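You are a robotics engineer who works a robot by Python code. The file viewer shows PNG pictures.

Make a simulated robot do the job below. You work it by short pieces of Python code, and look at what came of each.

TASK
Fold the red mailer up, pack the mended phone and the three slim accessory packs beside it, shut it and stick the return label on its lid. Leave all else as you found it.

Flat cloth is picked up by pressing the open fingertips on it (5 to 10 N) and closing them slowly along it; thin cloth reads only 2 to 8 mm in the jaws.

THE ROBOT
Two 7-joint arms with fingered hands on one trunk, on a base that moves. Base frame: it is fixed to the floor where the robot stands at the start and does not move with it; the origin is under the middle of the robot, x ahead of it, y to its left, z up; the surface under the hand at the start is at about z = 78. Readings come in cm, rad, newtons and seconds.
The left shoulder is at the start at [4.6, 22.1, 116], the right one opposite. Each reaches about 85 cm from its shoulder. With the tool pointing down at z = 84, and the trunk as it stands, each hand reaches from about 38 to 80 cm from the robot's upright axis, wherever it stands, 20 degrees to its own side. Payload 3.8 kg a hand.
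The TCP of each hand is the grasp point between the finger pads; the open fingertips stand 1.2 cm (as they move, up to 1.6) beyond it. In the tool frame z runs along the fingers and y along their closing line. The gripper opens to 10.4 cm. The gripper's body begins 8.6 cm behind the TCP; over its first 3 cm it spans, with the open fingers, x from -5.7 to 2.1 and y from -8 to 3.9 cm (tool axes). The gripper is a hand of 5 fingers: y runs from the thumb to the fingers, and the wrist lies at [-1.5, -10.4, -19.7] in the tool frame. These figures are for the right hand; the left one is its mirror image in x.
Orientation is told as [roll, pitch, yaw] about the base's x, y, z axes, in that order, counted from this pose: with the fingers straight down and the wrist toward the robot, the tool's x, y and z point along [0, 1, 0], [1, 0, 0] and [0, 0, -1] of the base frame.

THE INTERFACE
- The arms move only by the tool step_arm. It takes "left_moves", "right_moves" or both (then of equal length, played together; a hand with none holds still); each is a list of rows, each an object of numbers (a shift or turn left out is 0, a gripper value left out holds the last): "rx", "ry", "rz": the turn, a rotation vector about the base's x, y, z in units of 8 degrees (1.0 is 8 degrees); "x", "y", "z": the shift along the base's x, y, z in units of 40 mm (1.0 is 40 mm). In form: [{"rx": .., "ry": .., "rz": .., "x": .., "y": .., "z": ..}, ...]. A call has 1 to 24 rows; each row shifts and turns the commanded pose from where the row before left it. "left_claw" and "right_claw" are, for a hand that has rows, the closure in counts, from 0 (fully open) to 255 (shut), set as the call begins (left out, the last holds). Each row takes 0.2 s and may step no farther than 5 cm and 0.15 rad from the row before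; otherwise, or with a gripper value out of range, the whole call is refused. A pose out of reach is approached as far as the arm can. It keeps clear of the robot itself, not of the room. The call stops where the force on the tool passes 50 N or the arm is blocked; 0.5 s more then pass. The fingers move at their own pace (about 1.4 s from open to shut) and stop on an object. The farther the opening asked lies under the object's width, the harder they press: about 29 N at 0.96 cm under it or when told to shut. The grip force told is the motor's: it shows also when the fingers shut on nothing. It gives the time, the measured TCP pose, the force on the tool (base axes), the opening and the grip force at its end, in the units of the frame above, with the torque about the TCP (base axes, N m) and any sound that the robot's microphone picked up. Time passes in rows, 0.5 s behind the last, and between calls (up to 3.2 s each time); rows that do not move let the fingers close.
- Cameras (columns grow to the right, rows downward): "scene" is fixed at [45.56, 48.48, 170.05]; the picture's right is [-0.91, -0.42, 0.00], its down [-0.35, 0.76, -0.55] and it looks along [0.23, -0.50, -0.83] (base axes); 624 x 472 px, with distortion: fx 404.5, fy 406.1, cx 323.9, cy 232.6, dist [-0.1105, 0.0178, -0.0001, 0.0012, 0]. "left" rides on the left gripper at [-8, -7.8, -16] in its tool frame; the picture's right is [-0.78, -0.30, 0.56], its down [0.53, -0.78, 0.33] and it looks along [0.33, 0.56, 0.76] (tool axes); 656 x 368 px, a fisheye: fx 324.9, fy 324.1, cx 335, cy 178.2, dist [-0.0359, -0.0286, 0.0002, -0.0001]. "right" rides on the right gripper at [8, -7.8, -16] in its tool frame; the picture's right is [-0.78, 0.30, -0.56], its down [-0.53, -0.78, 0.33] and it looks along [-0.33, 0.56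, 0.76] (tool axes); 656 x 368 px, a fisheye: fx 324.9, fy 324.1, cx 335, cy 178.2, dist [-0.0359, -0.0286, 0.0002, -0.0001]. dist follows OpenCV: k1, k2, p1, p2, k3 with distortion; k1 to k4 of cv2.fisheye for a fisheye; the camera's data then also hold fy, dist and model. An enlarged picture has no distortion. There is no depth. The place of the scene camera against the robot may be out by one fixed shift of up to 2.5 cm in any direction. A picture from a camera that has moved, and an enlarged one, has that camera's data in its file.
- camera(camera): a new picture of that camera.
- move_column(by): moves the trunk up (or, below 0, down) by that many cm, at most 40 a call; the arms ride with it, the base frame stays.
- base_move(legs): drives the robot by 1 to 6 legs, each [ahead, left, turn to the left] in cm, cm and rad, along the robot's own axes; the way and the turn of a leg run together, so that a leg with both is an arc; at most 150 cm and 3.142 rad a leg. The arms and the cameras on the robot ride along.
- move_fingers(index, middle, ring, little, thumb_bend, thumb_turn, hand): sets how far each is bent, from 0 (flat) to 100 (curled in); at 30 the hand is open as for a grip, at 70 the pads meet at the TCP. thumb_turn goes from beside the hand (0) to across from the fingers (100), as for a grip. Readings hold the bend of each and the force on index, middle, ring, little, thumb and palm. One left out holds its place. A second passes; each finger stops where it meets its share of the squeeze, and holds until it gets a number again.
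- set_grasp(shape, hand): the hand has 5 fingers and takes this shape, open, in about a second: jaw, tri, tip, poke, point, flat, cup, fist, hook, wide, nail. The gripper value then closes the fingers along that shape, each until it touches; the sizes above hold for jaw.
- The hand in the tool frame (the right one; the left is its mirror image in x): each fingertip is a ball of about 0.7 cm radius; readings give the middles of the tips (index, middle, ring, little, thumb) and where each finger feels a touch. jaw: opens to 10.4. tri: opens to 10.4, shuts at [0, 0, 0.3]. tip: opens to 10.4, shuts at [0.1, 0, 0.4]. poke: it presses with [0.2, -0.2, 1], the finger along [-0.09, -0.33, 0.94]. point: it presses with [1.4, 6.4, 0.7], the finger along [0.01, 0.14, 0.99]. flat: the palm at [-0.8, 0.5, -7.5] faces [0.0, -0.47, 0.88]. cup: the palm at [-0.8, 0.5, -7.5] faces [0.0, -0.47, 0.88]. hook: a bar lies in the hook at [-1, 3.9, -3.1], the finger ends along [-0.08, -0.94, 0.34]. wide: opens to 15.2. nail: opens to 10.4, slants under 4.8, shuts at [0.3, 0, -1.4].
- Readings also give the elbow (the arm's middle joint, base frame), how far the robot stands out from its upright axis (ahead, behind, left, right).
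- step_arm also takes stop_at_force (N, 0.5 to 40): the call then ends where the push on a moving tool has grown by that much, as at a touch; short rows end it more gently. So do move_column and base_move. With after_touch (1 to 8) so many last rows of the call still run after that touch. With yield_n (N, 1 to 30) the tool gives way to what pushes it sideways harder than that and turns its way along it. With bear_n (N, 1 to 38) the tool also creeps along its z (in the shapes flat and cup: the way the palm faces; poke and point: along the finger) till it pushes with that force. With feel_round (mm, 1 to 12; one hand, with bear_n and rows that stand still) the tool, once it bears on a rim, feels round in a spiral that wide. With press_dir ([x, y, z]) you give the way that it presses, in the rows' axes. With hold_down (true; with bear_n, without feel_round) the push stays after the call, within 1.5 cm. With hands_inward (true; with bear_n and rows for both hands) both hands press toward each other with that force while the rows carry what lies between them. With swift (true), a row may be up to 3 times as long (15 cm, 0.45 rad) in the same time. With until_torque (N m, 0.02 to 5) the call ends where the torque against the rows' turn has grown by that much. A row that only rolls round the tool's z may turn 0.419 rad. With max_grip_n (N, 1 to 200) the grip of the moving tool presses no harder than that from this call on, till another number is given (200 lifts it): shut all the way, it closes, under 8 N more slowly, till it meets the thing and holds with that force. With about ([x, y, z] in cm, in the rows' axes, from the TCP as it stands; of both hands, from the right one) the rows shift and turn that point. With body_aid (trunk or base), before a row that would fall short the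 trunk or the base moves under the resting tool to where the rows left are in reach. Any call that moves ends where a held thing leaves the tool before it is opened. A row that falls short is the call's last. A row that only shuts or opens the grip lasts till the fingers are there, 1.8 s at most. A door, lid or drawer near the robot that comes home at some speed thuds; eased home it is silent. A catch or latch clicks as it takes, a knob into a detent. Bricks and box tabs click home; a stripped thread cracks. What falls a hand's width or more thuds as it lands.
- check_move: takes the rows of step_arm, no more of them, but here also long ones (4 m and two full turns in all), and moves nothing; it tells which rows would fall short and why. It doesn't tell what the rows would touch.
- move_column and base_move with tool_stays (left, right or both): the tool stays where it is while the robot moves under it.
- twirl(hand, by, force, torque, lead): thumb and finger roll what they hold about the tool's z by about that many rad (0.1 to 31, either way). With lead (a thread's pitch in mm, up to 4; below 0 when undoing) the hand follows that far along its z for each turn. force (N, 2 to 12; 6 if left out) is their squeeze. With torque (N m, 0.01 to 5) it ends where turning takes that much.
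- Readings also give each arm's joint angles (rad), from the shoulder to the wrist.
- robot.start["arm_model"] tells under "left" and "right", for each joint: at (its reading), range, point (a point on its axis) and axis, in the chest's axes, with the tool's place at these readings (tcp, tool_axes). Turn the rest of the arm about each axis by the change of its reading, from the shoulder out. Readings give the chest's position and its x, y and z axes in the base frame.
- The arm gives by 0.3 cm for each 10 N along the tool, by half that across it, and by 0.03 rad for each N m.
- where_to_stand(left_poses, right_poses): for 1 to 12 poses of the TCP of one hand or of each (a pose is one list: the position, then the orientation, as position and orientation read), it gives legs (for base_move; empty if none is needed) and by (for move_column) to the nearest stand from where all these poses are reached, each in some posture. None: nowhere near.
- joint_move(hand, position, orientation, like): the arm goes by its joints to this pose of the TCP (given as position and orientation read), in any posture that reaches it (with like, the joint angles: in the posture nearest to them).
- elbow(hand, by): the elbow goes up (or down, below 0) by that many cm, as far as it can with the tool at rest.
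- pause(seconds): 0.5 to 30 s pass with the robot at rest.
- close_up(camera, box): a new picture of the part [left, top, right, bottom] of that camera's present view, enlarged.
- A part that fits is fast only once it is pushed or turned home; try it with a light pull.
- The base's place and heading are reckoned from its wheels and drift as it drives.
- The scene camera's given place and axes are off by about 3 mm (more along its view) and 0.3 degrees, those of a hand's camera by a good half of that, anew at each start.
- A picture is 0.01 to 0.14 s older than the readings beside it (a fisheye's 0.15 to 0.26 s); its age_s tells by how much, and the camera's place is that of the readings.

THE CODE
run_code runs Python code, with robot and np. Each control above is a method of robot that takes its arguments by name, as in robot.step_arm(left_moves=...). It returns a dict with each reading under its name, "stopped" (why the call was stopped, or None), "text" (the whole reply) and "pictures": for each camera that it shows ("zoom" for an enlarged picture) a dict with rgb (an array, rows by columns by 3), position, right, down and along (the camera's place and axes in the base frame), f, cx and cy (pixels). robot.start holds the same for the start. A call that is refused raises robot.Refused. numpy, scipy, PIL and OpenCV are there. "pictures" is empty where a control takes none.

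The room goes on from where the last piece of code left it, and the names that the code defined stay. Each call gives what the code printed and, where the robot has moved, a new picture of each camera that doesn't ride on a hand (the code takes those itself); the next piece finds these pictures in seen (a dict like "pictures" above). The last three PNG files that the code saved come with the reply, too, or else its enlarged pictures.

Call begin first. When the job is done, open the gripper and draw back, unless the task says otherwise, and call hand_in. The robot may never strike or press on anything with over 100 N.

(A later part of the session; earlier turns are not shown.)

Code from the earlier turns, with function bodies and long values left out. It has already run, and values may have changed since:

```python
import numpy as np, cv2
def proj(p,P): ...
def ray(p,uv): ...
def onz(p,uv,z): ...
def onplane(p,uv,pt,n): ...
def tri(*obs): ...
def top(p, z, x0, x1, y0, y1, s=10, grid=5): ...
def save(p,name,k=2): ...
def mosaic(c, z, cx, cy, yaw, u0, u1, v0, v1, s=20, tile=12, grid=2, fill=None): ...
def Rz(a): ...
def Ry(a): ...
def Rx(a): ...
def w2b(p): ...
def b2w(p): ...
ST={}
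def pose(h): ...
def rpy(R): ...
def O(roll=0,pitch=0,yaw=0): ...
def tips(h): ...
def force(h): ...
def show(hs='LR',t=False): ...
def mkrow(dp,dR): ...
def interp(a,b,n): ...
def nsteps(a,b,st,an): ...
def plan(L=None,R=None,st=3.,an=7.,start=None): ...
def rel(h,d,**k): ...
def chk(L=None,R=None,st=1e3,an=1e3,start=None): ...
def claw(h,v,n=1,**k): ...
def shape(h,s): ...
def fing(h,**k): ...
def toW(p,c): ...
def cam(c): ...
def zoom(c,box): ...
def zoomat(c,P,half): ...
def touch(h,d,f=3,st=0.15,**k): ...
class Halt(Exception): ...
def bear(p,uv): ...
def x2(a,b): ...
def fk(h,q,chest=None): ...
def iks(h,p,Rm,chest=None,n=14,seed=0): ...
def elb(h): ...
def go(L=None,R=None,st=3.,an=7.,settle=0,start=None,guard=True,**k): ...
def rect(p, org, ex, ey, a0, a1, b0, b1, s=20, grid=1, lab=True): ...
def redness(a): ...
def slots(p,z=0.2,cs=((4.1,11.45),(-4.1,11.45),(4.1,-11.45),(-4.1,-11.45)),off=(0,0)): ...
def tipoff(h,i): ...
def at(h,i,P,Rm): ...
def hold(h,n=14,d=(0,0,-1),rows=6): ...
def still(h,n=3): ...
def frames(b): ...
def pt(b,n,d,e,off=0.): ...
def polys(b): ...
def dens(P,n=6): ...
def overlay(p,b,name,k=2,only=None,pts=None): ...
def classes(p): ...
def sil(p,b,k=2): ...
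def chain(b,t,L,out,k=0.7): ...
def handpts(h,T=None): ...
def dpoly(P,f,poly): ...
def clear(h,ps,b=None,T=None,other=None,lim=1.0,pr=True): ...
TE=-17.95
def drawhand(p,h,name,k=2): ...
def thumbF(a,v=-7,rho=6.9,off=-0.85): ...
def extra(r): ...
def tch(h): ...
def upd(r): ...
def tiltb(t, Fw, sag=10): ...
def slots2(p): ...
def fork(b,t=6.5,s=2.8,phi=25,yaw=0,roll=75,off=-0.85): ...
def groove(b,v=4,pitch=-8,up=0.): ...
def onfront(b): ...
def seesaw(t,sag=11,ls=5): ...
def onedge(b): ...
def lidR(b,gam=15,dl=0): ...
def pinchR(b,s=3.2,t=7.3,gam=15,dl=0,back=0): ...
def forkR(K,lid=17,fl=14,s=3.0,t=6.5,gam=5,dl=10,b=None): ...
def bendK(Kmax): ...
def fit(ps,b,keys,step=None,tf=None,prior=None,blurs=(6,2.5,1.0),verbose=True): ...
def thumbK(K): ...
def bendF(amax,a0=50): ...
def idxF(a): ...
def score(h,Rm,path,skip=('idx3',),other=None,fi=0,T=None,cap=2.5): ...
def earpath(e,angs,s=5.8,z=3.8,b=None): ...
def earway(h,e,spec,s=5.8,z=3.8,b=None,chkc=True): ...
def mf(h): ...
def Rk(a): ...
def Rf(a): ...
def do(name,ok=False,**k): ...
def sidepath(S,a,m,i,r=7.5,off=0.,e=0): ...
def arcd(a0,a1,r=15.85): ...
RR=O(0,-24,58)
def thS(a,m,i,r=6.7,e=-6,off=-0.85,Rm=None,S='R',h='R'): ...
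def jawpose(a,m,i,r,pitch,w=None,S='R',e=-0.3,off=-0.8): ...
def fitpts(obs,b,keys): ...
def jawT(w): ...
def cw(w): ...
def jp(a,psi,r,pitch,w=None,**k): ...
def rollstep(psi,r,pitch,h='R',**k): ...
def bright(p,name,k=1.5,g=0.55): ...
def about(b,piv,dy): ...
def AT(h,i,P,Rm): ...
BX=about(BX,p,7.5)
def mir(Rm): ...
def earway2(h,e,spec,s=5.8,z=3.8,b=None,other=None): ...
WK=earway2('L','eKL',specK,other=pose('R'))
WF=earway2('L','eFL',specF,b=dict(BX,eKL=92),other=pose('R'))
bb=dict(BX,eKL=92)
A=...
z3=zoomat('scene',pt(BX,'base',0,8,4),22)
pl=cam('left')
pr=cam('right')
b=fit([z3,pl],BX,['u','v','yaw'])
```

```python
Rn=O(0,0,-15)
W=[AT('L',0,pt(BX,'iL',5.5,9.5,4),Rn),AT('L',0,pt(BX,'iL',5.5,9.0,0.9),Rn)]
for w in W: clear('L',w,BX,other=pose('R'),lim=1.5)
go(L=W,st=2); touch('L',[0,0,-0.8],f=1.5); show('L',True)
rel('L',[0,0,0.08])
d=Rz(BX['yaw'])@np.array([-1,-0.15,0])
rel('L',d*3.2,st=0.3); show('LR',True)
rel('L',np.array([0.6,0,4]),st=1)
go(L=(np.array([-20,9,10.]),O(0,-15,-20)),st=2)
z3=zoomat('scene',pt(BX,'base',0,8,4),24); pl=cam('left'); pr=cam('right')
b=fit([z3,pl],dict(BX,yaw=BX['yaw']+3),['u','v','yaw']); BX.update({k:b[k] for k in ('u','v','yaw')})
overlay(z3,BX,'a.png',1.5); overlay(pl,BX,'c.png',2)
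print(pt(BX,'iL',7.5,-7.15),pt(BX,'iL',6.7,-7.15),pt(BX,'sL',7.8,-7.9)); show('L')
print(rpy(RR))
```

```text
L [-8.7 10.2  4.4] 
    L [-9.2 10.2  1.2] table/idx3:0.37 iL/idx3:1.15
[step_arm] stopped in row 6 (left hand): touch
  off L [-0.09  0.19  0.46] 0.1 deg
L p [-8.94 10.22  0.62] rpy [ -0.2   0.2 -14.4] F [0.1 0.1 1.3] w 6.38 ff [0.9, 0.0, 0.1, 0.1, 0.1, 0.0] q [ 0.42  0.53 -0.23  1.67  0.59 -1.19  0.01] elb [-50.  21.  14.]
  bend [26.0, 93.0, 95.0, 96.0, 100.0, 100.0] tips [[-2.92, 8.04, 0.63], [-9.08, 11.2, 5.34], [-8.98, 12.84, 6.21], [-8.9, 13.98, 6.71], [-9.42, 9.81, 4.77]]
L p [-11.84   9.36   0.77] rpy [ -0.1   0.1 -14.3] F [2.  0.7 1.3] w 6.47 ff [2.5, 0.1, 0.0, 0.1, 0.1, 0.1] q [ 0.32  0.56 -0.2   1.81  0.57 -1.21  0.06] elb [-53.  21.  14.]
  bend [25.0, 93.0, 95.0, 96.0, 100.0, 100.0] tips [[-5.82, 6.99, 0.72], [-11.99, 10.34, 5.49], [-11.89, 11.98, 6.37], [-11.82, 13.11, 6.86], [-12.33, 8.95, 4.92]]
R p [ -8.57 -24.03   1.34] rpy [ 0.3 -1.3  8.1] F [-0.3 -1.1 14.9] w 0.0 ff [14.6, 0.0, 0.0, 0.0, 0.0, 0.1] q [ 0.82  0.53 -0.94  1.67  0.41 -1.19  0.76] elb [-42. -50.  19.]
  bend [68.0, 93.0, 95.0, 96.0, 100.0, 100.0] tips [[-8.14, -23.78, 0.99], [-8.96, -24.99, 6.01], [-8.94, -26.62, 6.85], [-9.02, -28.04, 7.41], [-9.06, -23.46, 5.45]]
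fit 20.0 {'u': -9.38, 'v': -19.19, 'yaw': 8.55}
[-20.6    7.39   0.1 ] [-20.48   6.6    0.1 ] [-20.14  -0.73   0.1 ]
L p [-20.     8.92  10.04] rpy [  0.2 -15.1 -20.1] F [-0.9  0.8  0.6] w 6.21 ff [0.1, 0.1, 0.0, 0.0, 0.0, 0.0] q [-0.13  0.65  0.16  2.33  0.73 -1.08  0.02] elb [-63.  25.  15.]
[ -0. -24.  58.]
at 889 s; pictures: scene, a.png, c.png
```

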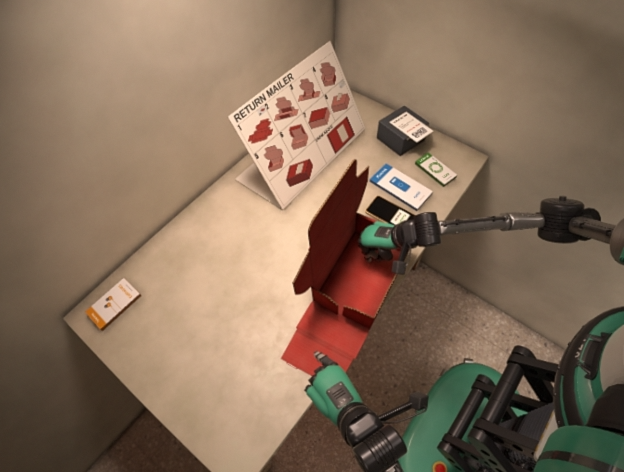

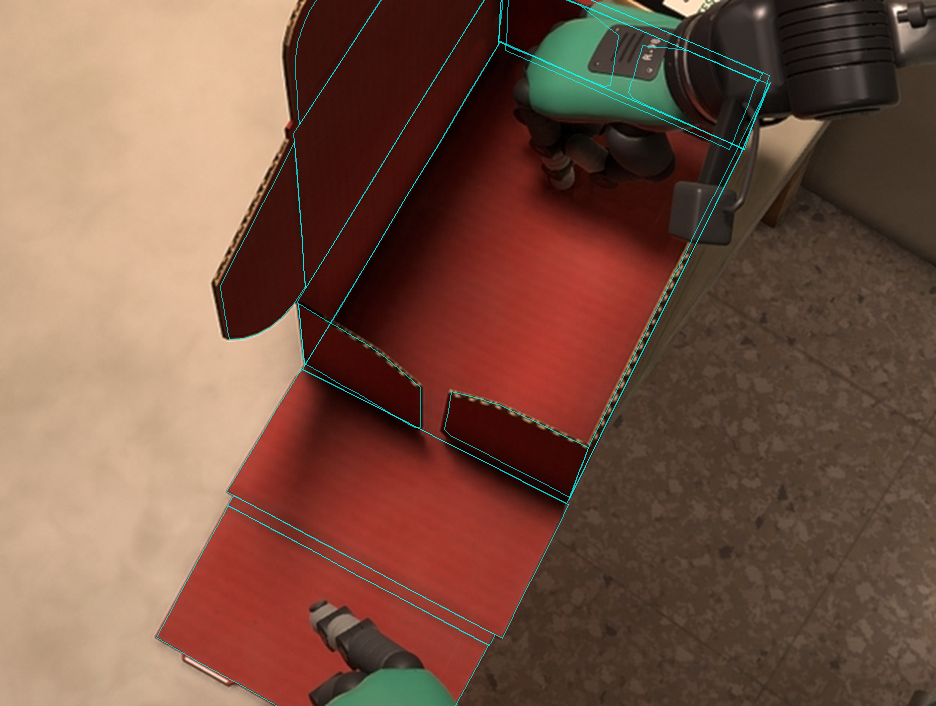

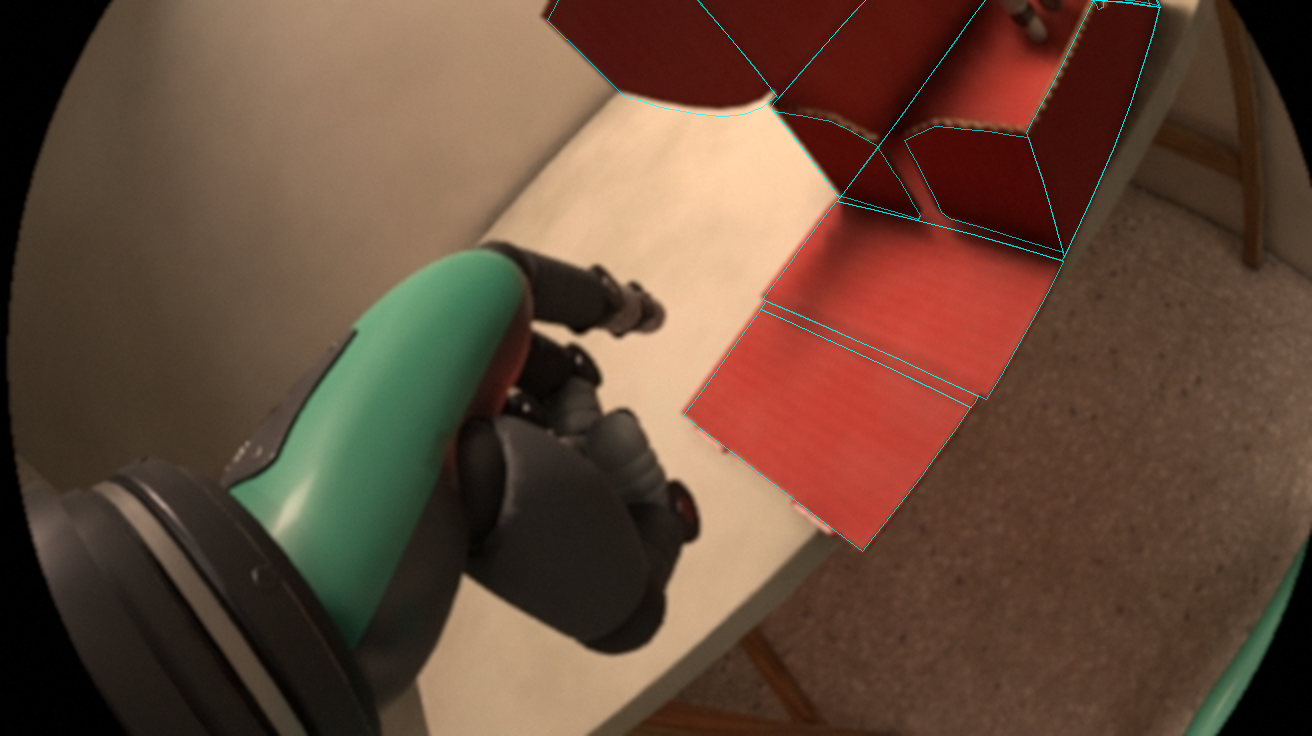

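```python
r=do('base_move',legs=[[0,-5,0]],tool_stays='both'); print(ST['robot x, y, heading']); show('LR')
shape('L','nail'); claw('L',150,6); fing('L',index=92); do('pause',seconds=1.5); still('L',3)
print(ST['left_fingertips'],ST['left_bend'],ST.get('right_still pressing with')); show('R')
RRL=O(0,-24,-58)
def thL(a,m,i,r=6.7,e=-6,off=-0.85,Rm=None): return AT('L',4,sidepath('L',a,m,i,r,off,e),RRL if Rm is None else Rm)
P0=sidepath('L',0,0,0,6.6,-1.35,-5.85); print(P0)
q0=AT('L',4,P0,RRL); clear('L',q0,BX,lim=1.5); print(chk(L=q0)[:60])
```

```text
[2.56, 11.98, -0.219]
L p [-19.96   8.96  10.03] rpy [  0.1 -15.  -20.2] F [-1.   0.2 -0.7] w 6.18 ff [0.0, 0.0, 0.0, 0.0, 0.0, 0.0] q [-0.2   0.7   0.31  2.26  0.91 -1.04 -0.11] elb [-64.  21.  16.]
R p [ -8.54 -24.14   1.33] rpy [ 0.2 -1.2  8. ] F [ 0.  -3.  14.9] w 0.0 ff [14.1, 0.1, 0.1, 0.1, 0.1, 0.0] q [ 0.85  0.39 -0.98  1.6   0.34 -1.24  0.8 ] elb [-41. -51.  18.]
[[-0.31, -0.95, -3.77], [0.9, -0.4, -4.72], [2.48, -0.61, -5.51], [3.57, -0.81, -6.11], [-0.13, -2.87, -1.56]] [89.0, 93.0, 95.0, 96.0, 41.0, 100.0] 14
R p [ -8.55 -24.14   1.33] rpy [ 0.2 -1.2  8. ] F [-0.2 -3.7 13.9] w 0.0 ff [14.3, 0.0, 0.0, 0.1, 0.0, 0.0] q [ 0.85  0.39 -0.98  1.6   0.34 -1.24  0.8 ] elb [-41. -52.  18.]
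[-19.18   6.69  -1.25]
    L [-17.3   4.   -1.5] iL/th2:0.06 iL/idx2:0.21 iL/idx3:0.26 iL/th3:0.36 iL/mid2:0.48 table/th3:0.48 table/idx2:0.51 iL/mid3:0.53 table/idx3:0.56
every row is in reach | left fingertips at the last pose, as
at 898 s; pictures: scene
```

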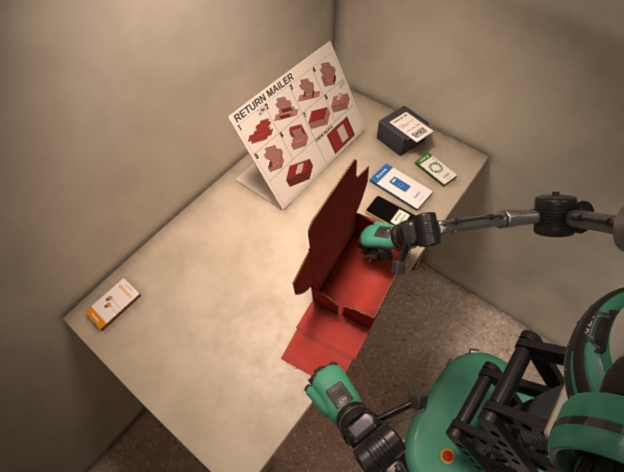

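```python
fing('L',index=96); do('pause',seconds=1.0); print(ST['left_fingertips'])
P0=sidepath('L',0,0,0,6.6,-1.35,-5.9)
q0=AT('L',4,P0,RRL); off=np.array([-1.9,3.0,0])
go(L=[(q0[0]+off+np.array([0,0,7]),RRL),(q0[0]+off+np.array([0,0,1.8]),RRL)],st=2,an=5); show('L',True)
z3=zoomat('scene',pt(BX,'base',-3,16,2),20); pl=cam('left')
b=fit([z3,pl],BX,['u','v','yaw'])
E=[(TE,v,-0.1) for v in range(-20,36,3)]
overlay(z3,BX,'a.png',1.5,pts=E+[tips('L')[4]]); overlay(pl,BX,'c.png',2,pts=E+[tips('L')[4]])
```

```text
[[-0.36, -1.14, -5.15], [0.9, -0.4, -4.72], [2.48, -0.61, -5.51], [3.57, -0.81, -6.11], [-0.13, -2.87, -1.56]]
L p [-19.5    7.07   0.54] rpy [ -0.1 -23.9 -57.9] F [0.  0.3 0.9] w 2.59 ff [0.1, 0.0, 0.0, 0.0, 0.1, 0.0] q [ 0.    0.68  0.12  1.69  1.66 -1.12 -1.25] elb [-60.  21.  15.]
  bend [96.0, 93.0, 95.0, 96.0, 41.0, 100.0] tips [[-21.46, 9.54, 4.78], [-19.94, 9.49, 4.69], [-18.87, 10.76, 5.32], [-18.18, 11.7, 5.79], [-21.34, 9.76, 0.8]]
fit 6.6 {'u': -9.44, 'v': -19.18, 'yaw': 8.71}
at 904 s; pictures: scene, a.png, c.png
```

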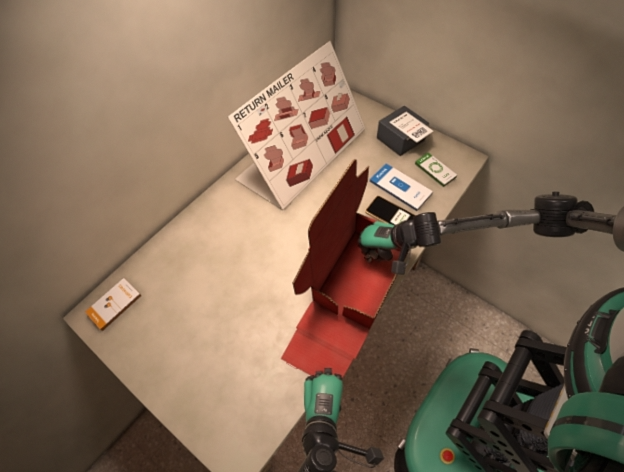

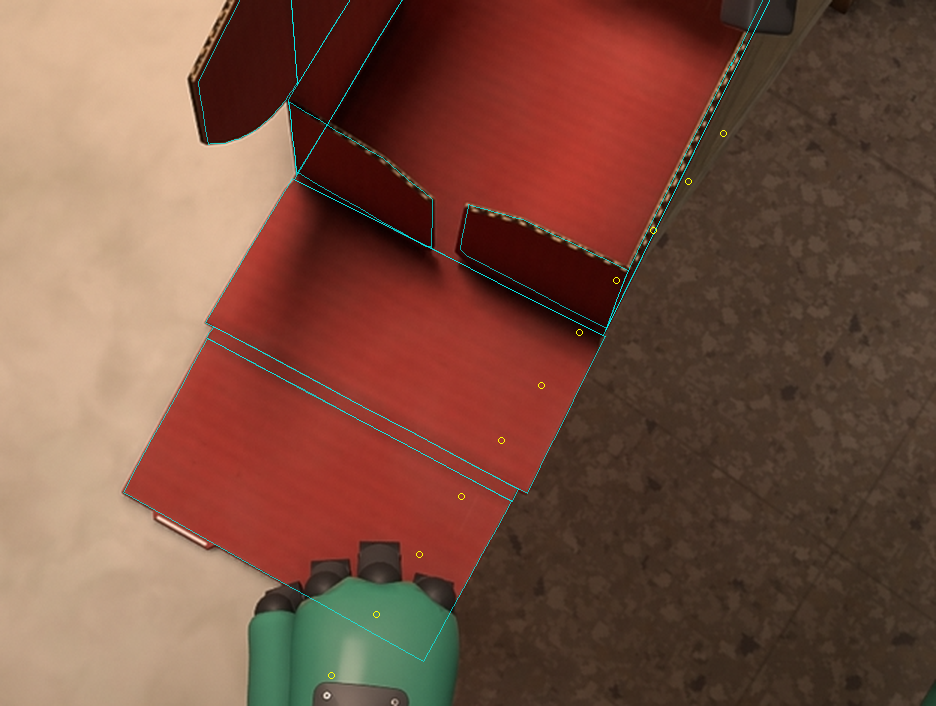

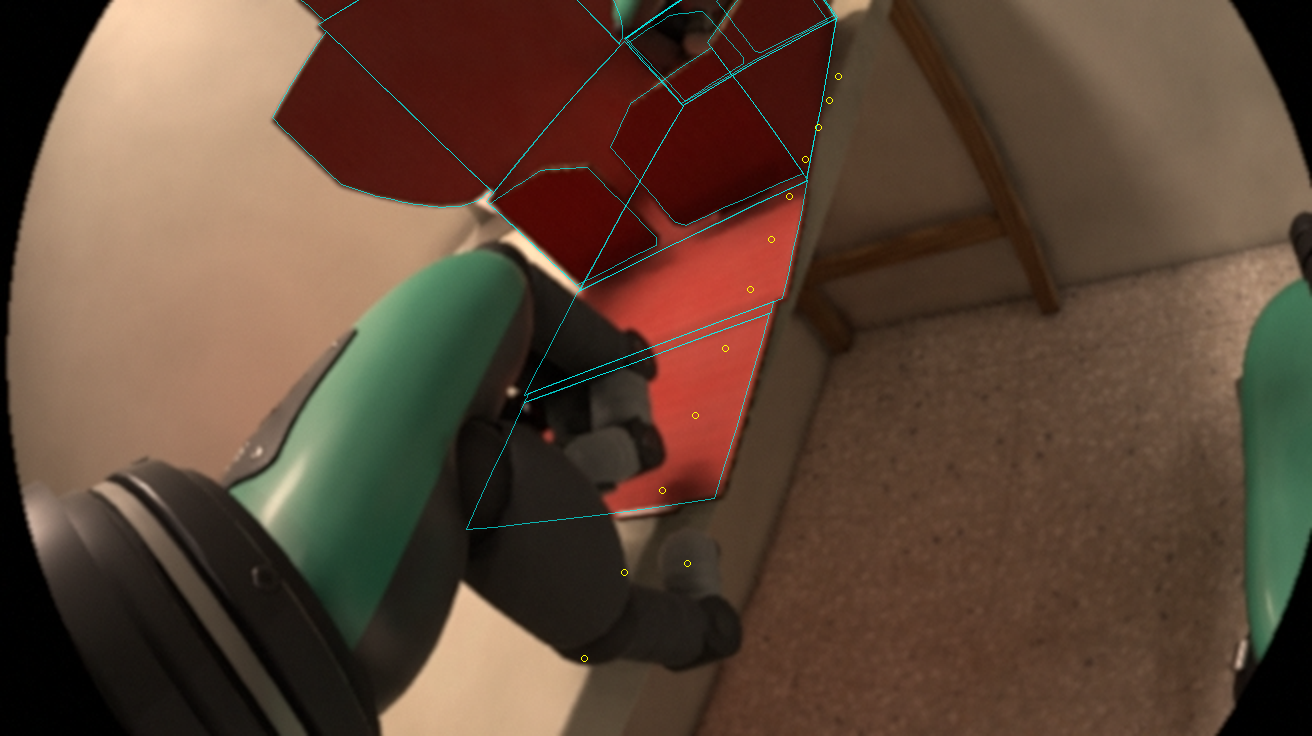

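```python
BX.update({k:b[k] for k in ('u','v','yaw')})
P0=sidepath('L',0,0,0,6.6,-1.35,-5.95); q0=AT('L',4,P0,RRL)
go(L=[(q0[0]+off,RRL),q0],st=0.5,stop_at_force=4); print(tips('L')[4],force('L'),ST['left_finger forces'])
W=[thL(0,0,0,6.55,-5.9,-0.3),thL(4,2,2,6.55,-5.7),thL(10,6,6,6.5,-5.0),thL(18,9,9,6.5,-4.2),thL(30,10,10,6.5,-3.2)]
go(L=W,st=0.6); print(tips('L')[4],force('L'),ST['left_finger forces']); show('LR')
bb=dict(BX,sL=30,mL=10,iL=10)
z3=zoomat('scene',pt(BX,'base',-3,14,4),20); pl=cam('left')
overlay(z3,bb,'a.png',1.5,pts=[tips('L')[4]]); overlay(pl,bb,'c.png',2,pts=[tips('L')[4]])
```

```text
[-19.49   6.51  -1.34] [ 0.71  0.05 -0.3 ] [0.1, 0.1, 0.0, 0.1, 0.1, 0.0]
[-16.24   4.55   8.8 ] [-0.36  0.23 -0.9 ] [0.0, 0.0, 0.0, 0.0, 0.9, 0.0]
L p [-14.36   1.72   8.61] rpy [ -0.1 -23.9 -57.9] F [-0.4  0.2 -0.9] w 2.61 ff [0.0, 0.0, 0.0, 0.0, 0.9, 0.0] q [ 0.26  0.69 -0.03  1.76  1.54 -1.13 -0.94] elb [-55.  20.  16.]
R p [ -8.55 -24.12   1.34] rpy [ 0.2 -1.2  8. ] F [ 0.1 -3.6 14.2] w 0.0 ff [14.3, 0.1, 0.1, 0.1, 0.1, 0.1] q [ 0.85  0.39 -0.98  1.6   0.34 -1.24  0.8 ] elb [-41. -52.  18.]
at 911 s; pictures: scene, a.png, c.png
```

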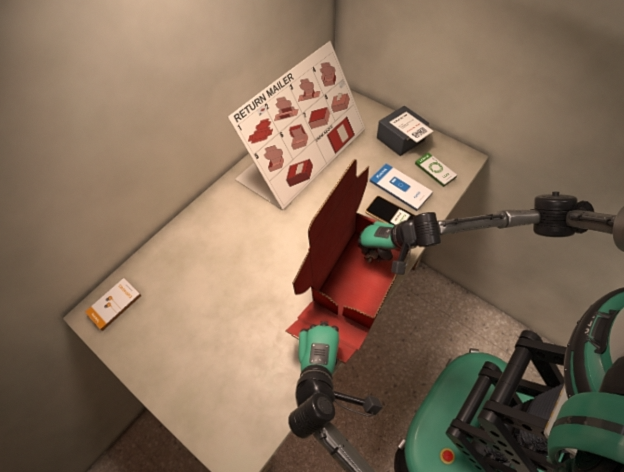

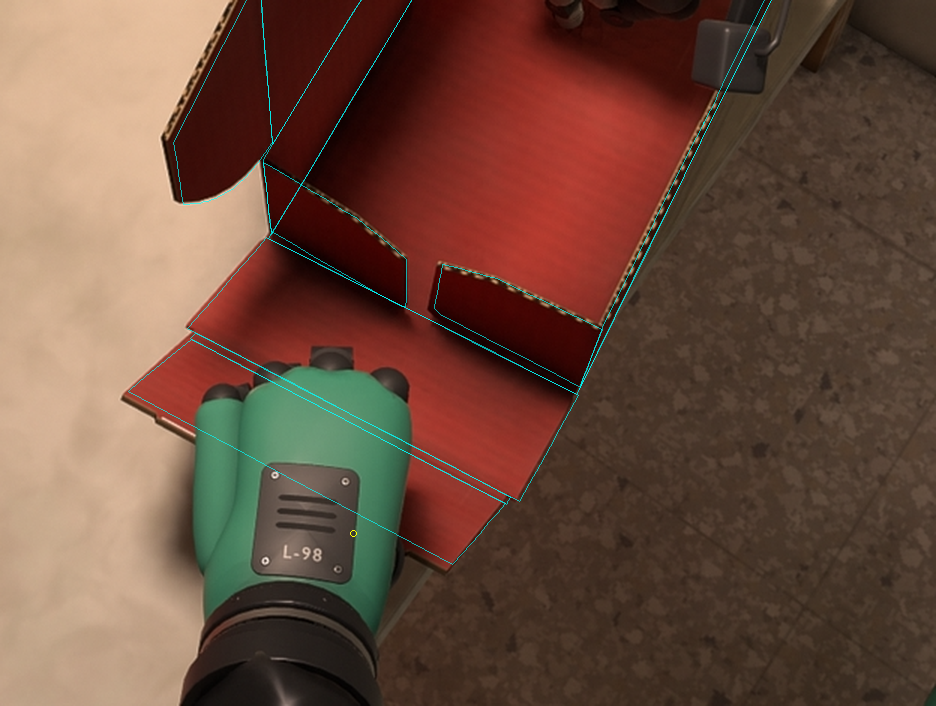

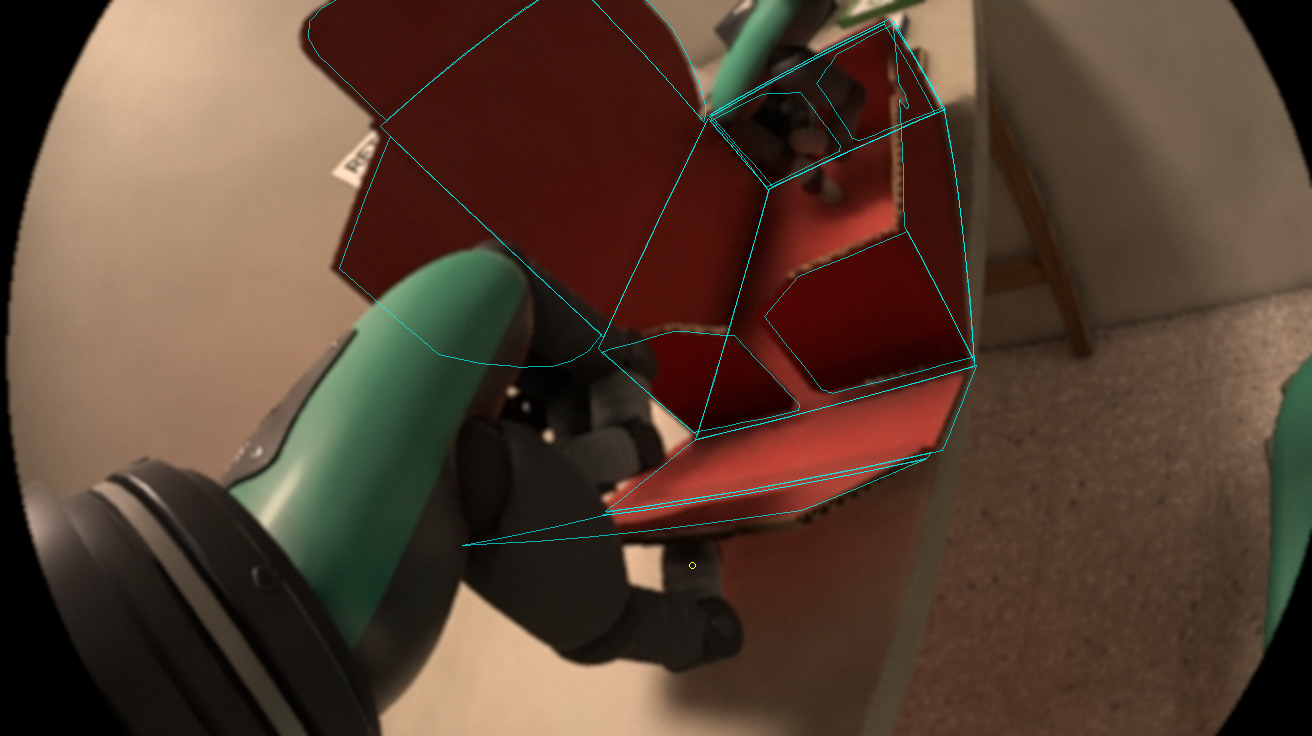

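```python
spec=[(45,9,9,6.5,-2.4,O(0,-22,-62)),(60,9,9,6.5,-1.6,O(0,-20,-66)),(75,9,9,6.6,-1.0,O(0,-17,-70)),(87,10,10,6.6,-0.6,O(0,-15,-73)),(89,25,12,6.6,-0.4,O(0,-12,-75)),(89,42,12,6.5,-0.3,O(0,-12,-75)),(89,60,12,6.4,-0.2,O(0,-12,-75)),(89,76,12,6.3,-0.2,O(0,-12,-75)),(89,88,14,6.2,-0.2,O(0,-12,-75)),(89,90,24,6.1,-0.2,O(0,-12,-75))]
W=[]
for a,m,i,r,e,Rm in spec:
    w=thL(a,m,i,r,e,-0.85,Rm); W.append(w); print(a,m,end=''); clear('L',w,dict(BX,sL=a,mL=m,iL=i),other=pose('R'),lim=1.0)
go(L=W[:4],st=0.8,an=3); print(tips('L')[4],force('L'),ST['left_finger forces'])
bb=dict(BX,sL=87,mL=10,iL=10)
pl=cam('left'); overlay(pl,bb,'c.png',2,pts=[tips('L')[4]])
z3=zoomat('scene',pt(BX,'base',-1,9,6),18); overlay(z3,bb,'a.png',1.5,pts=[tips('L')[4]])
```

```text
45 9    L [-13.4  -1.1  11.2] iL/th3:0
60 9    L [-12.3  -4.3  13.2] iL/th3:0
75 9    L [-11.4  -8.   14.3] iL/th3:-0
87 10    L [-10.7 -11.3  14.3] iL/th3:0
89 25    L [-10.2 -13.7  13.4] iL/th3:-0
89 42    L [ -9.9 -15.3  12.1] iL/th3:0
89 60    L [ -9.6 -16.5  10.2] iL/th3:-0 iL/th2:0.98
89 76    L [ -9.5 -17.1   8.3] iL/th3:0 iL/th2:0.55
89 88    L [ -9.5 -17.1   6.7] iL/th3:0 iL/th2:0.11
89 90    L [ -9.6 -16.8   5.4] iL/th2:-0.27 iL/th3:-0.07
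[-11.68  -8.26  15.  ] [-0.67 -0.66  0.3 ] [0.0, 0.0, 0.0, 0.0, 0.9, 0.0]
at 916 s; pictures: scene, c.png, a.png
```

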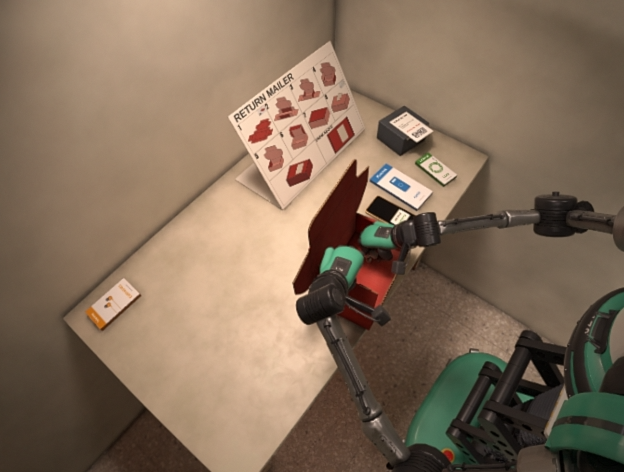

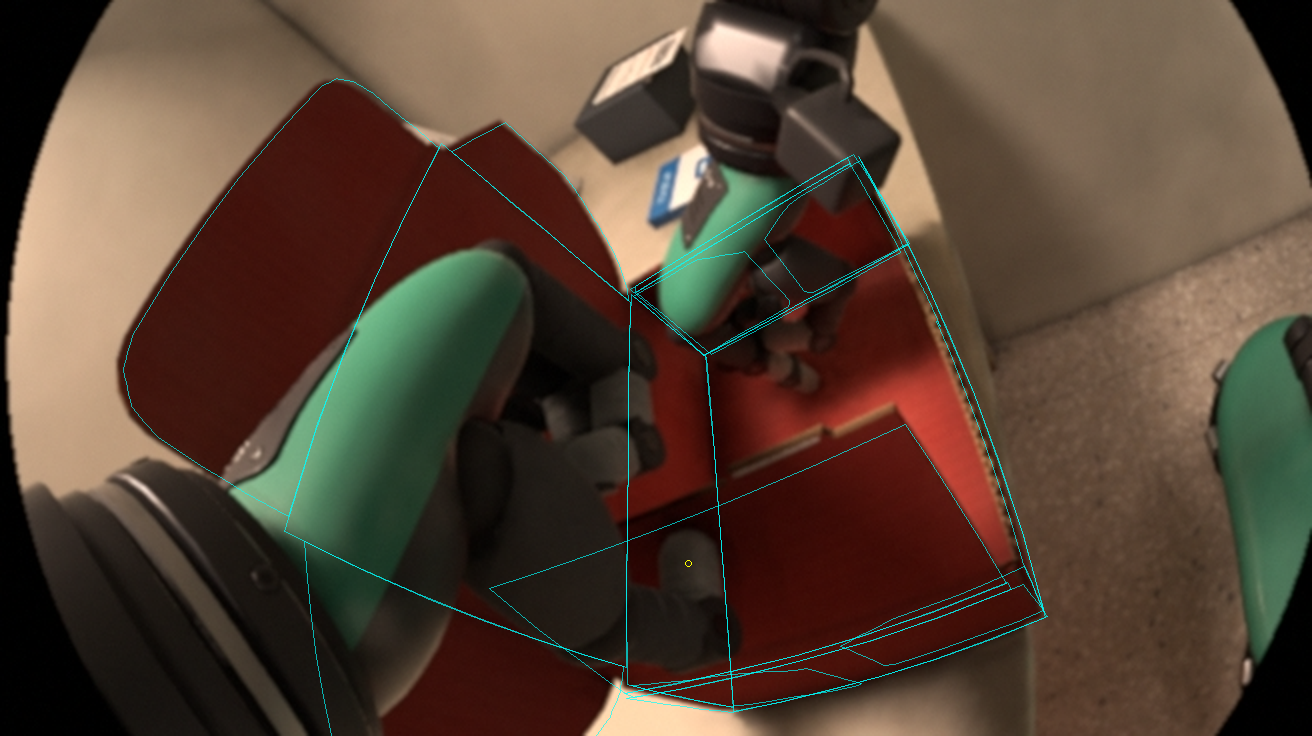

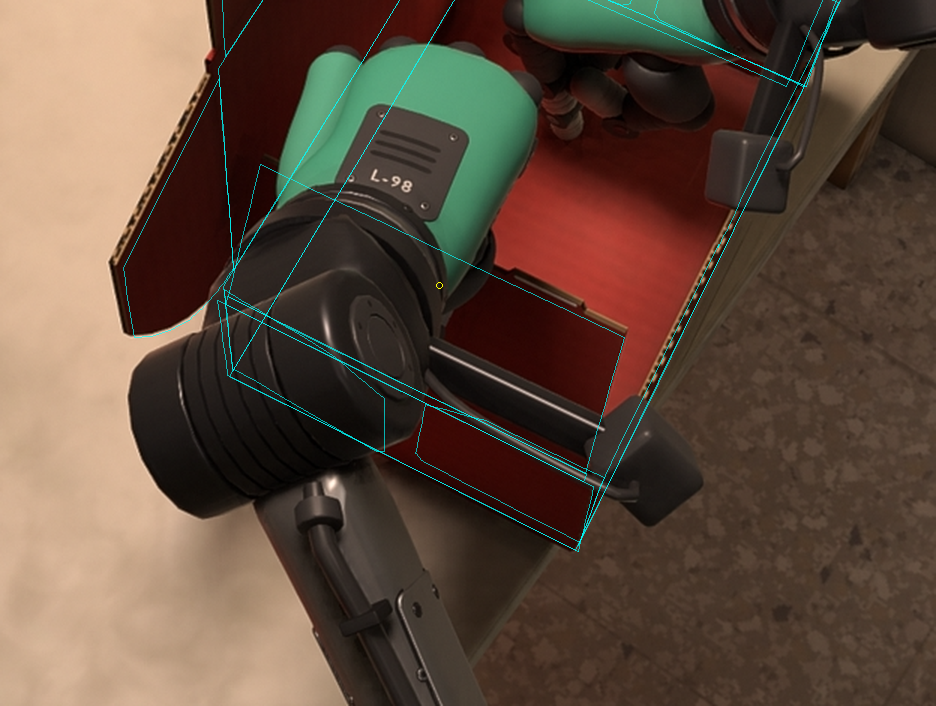

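```python
go(L=W[4:8],st=0.7,an=3); print(tips('L')[4],force('L'),ST['left_finger forces'],force('R'))
pl=cam('left'); overlay(pl,dict(BX,sL=89,mL=76,iL=12),'c.png',2,pts=[tips('L')[4]])
if abs(force('L')).max()<6:
    go(L=W[8:],st=0.5,an=3); print(tips('L')[4],force('L'),ST['left_finger forces'],force('R'))
pr=cam('right'); overlay(pr,dict(BX,sL=89,mL=90,iL=24),'b.png',2)
```

```text
[-10.43 -14.12   8.92] [-1.38  0.21  1.3 ] [0.0, 0.0, 0.0, 0.0, 1.7, 0.0] [ 0.57 -2.13 13.  ]
[-10.53 -13.55   6.36] [ 0.04 -1.12  3.4 ] [0.0, 0.1, 0.0, 0.1, 3.4, 0.1] [ 0.95 -2.96 14.4 ]
at 921 s; pictures: scene, c.png, b.png
```

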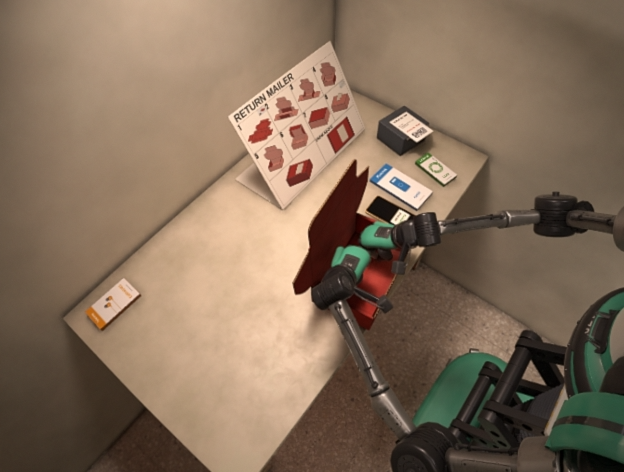

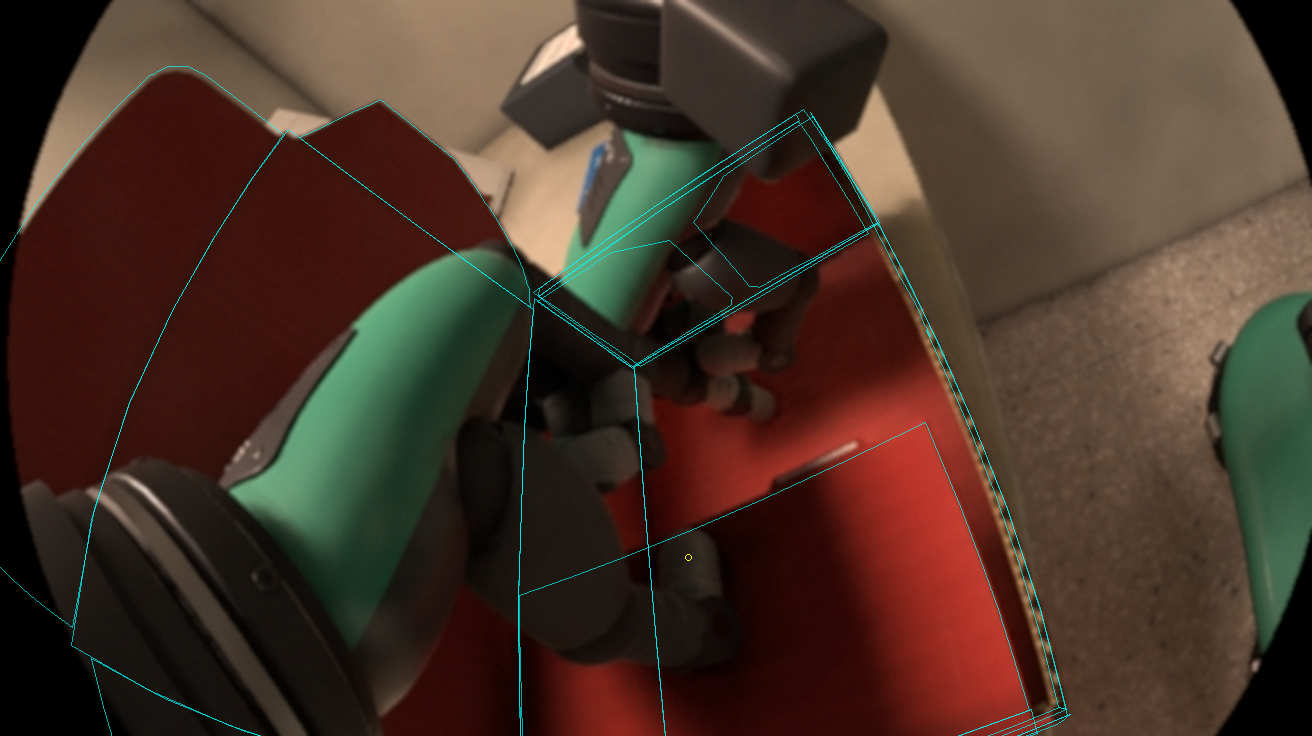

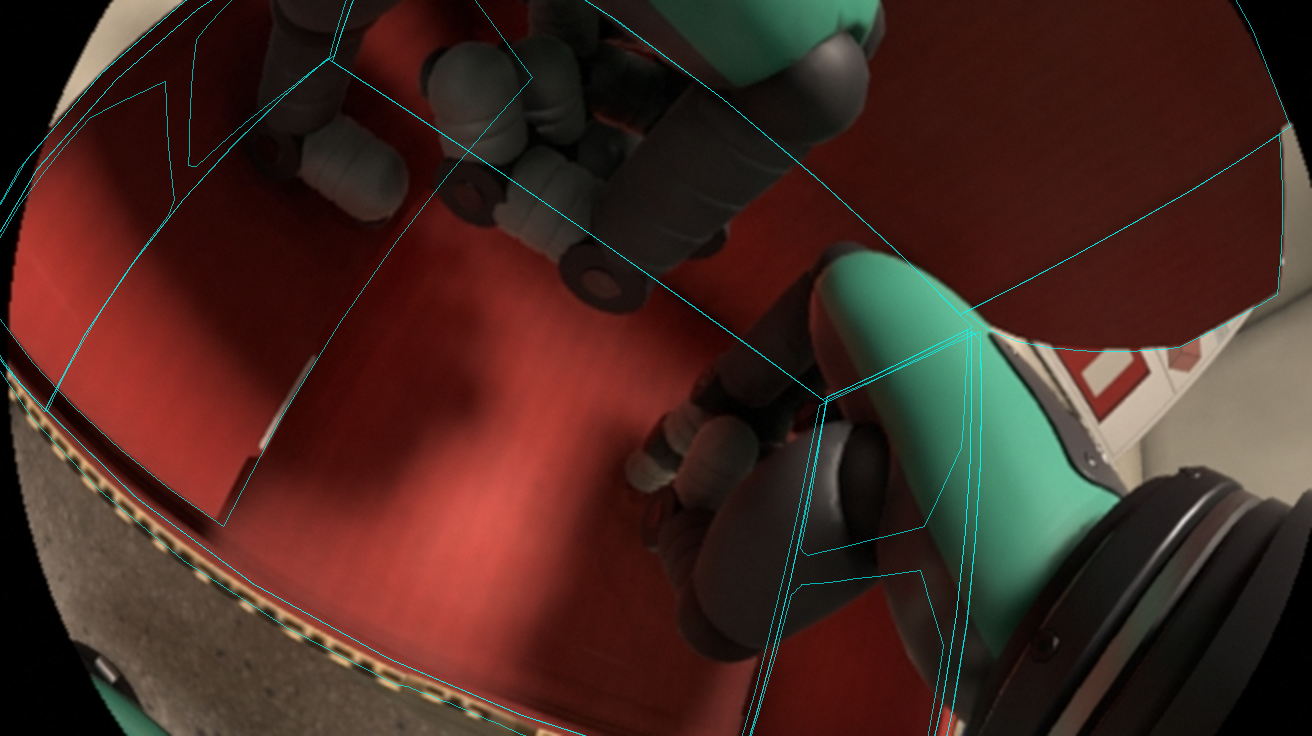

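```python
R4L=O(0,-12,-75)
W=[thL(a,m,i,6.3,-0.2,-0.85,R4L) for a,m,i in [(88,85,12),(84,80,8),(78,78,4),(70,77,0),(64,74,0)]]
W.append((W[-1][0]+np.array([-0.6,3,3.5]),R4L)); W.append((W[-1][0]+np.array([-0.4,3,2]),R4L))
go(L=W,st=1.0); shape('L','jaw'); claw('L',70,3,max_grip_n=12); show('LR')
bb=dict(BX,sL=65,mL=77,iL=0)
ps=zoomat('scene',pt(BX,'base',0,9,6),20); pl=cam('left'); pr=cam('right')
b=fit([ps,pl],bb,['u','v','yaw'])
overlay(ps,bb,'a.png',1.5); overlay(pl,bb,'c.png',2); overlay(pr,bb,'b.png',2)
```

```text
L p [-11.42  -5.49  16.83] rpy [ -0.1 -12.3 -74.8] F [-0.6 -0.1  0.2] w 7.66 ff [0.1, 0.0, 0.0, 0.1, 0.0, 0.0] q [ 0.82  0.6  -0.36  1.6   1.46 -1.48 -0.8 ] elb [-42.  17.  20.]
R p [ -8.55 -24.11   1.33] rpy [ 0.2 -1.2  8. ] F [ 1.2 -3.4 13.4] w 0.0 ff [14.3, 0.0, 0.0, 0.1, 0.0, 0.1] q [ 0.85  0.39 -0.98  1.6   0.34 -1.24  0.8 ] elb [-41. -52.  18.]
fit 30.9 {'u': -9.36, 'v': -18.8, 'yaw': 8.4}
at 928 s; pictures: scene, a.png, c.png, b.png
```

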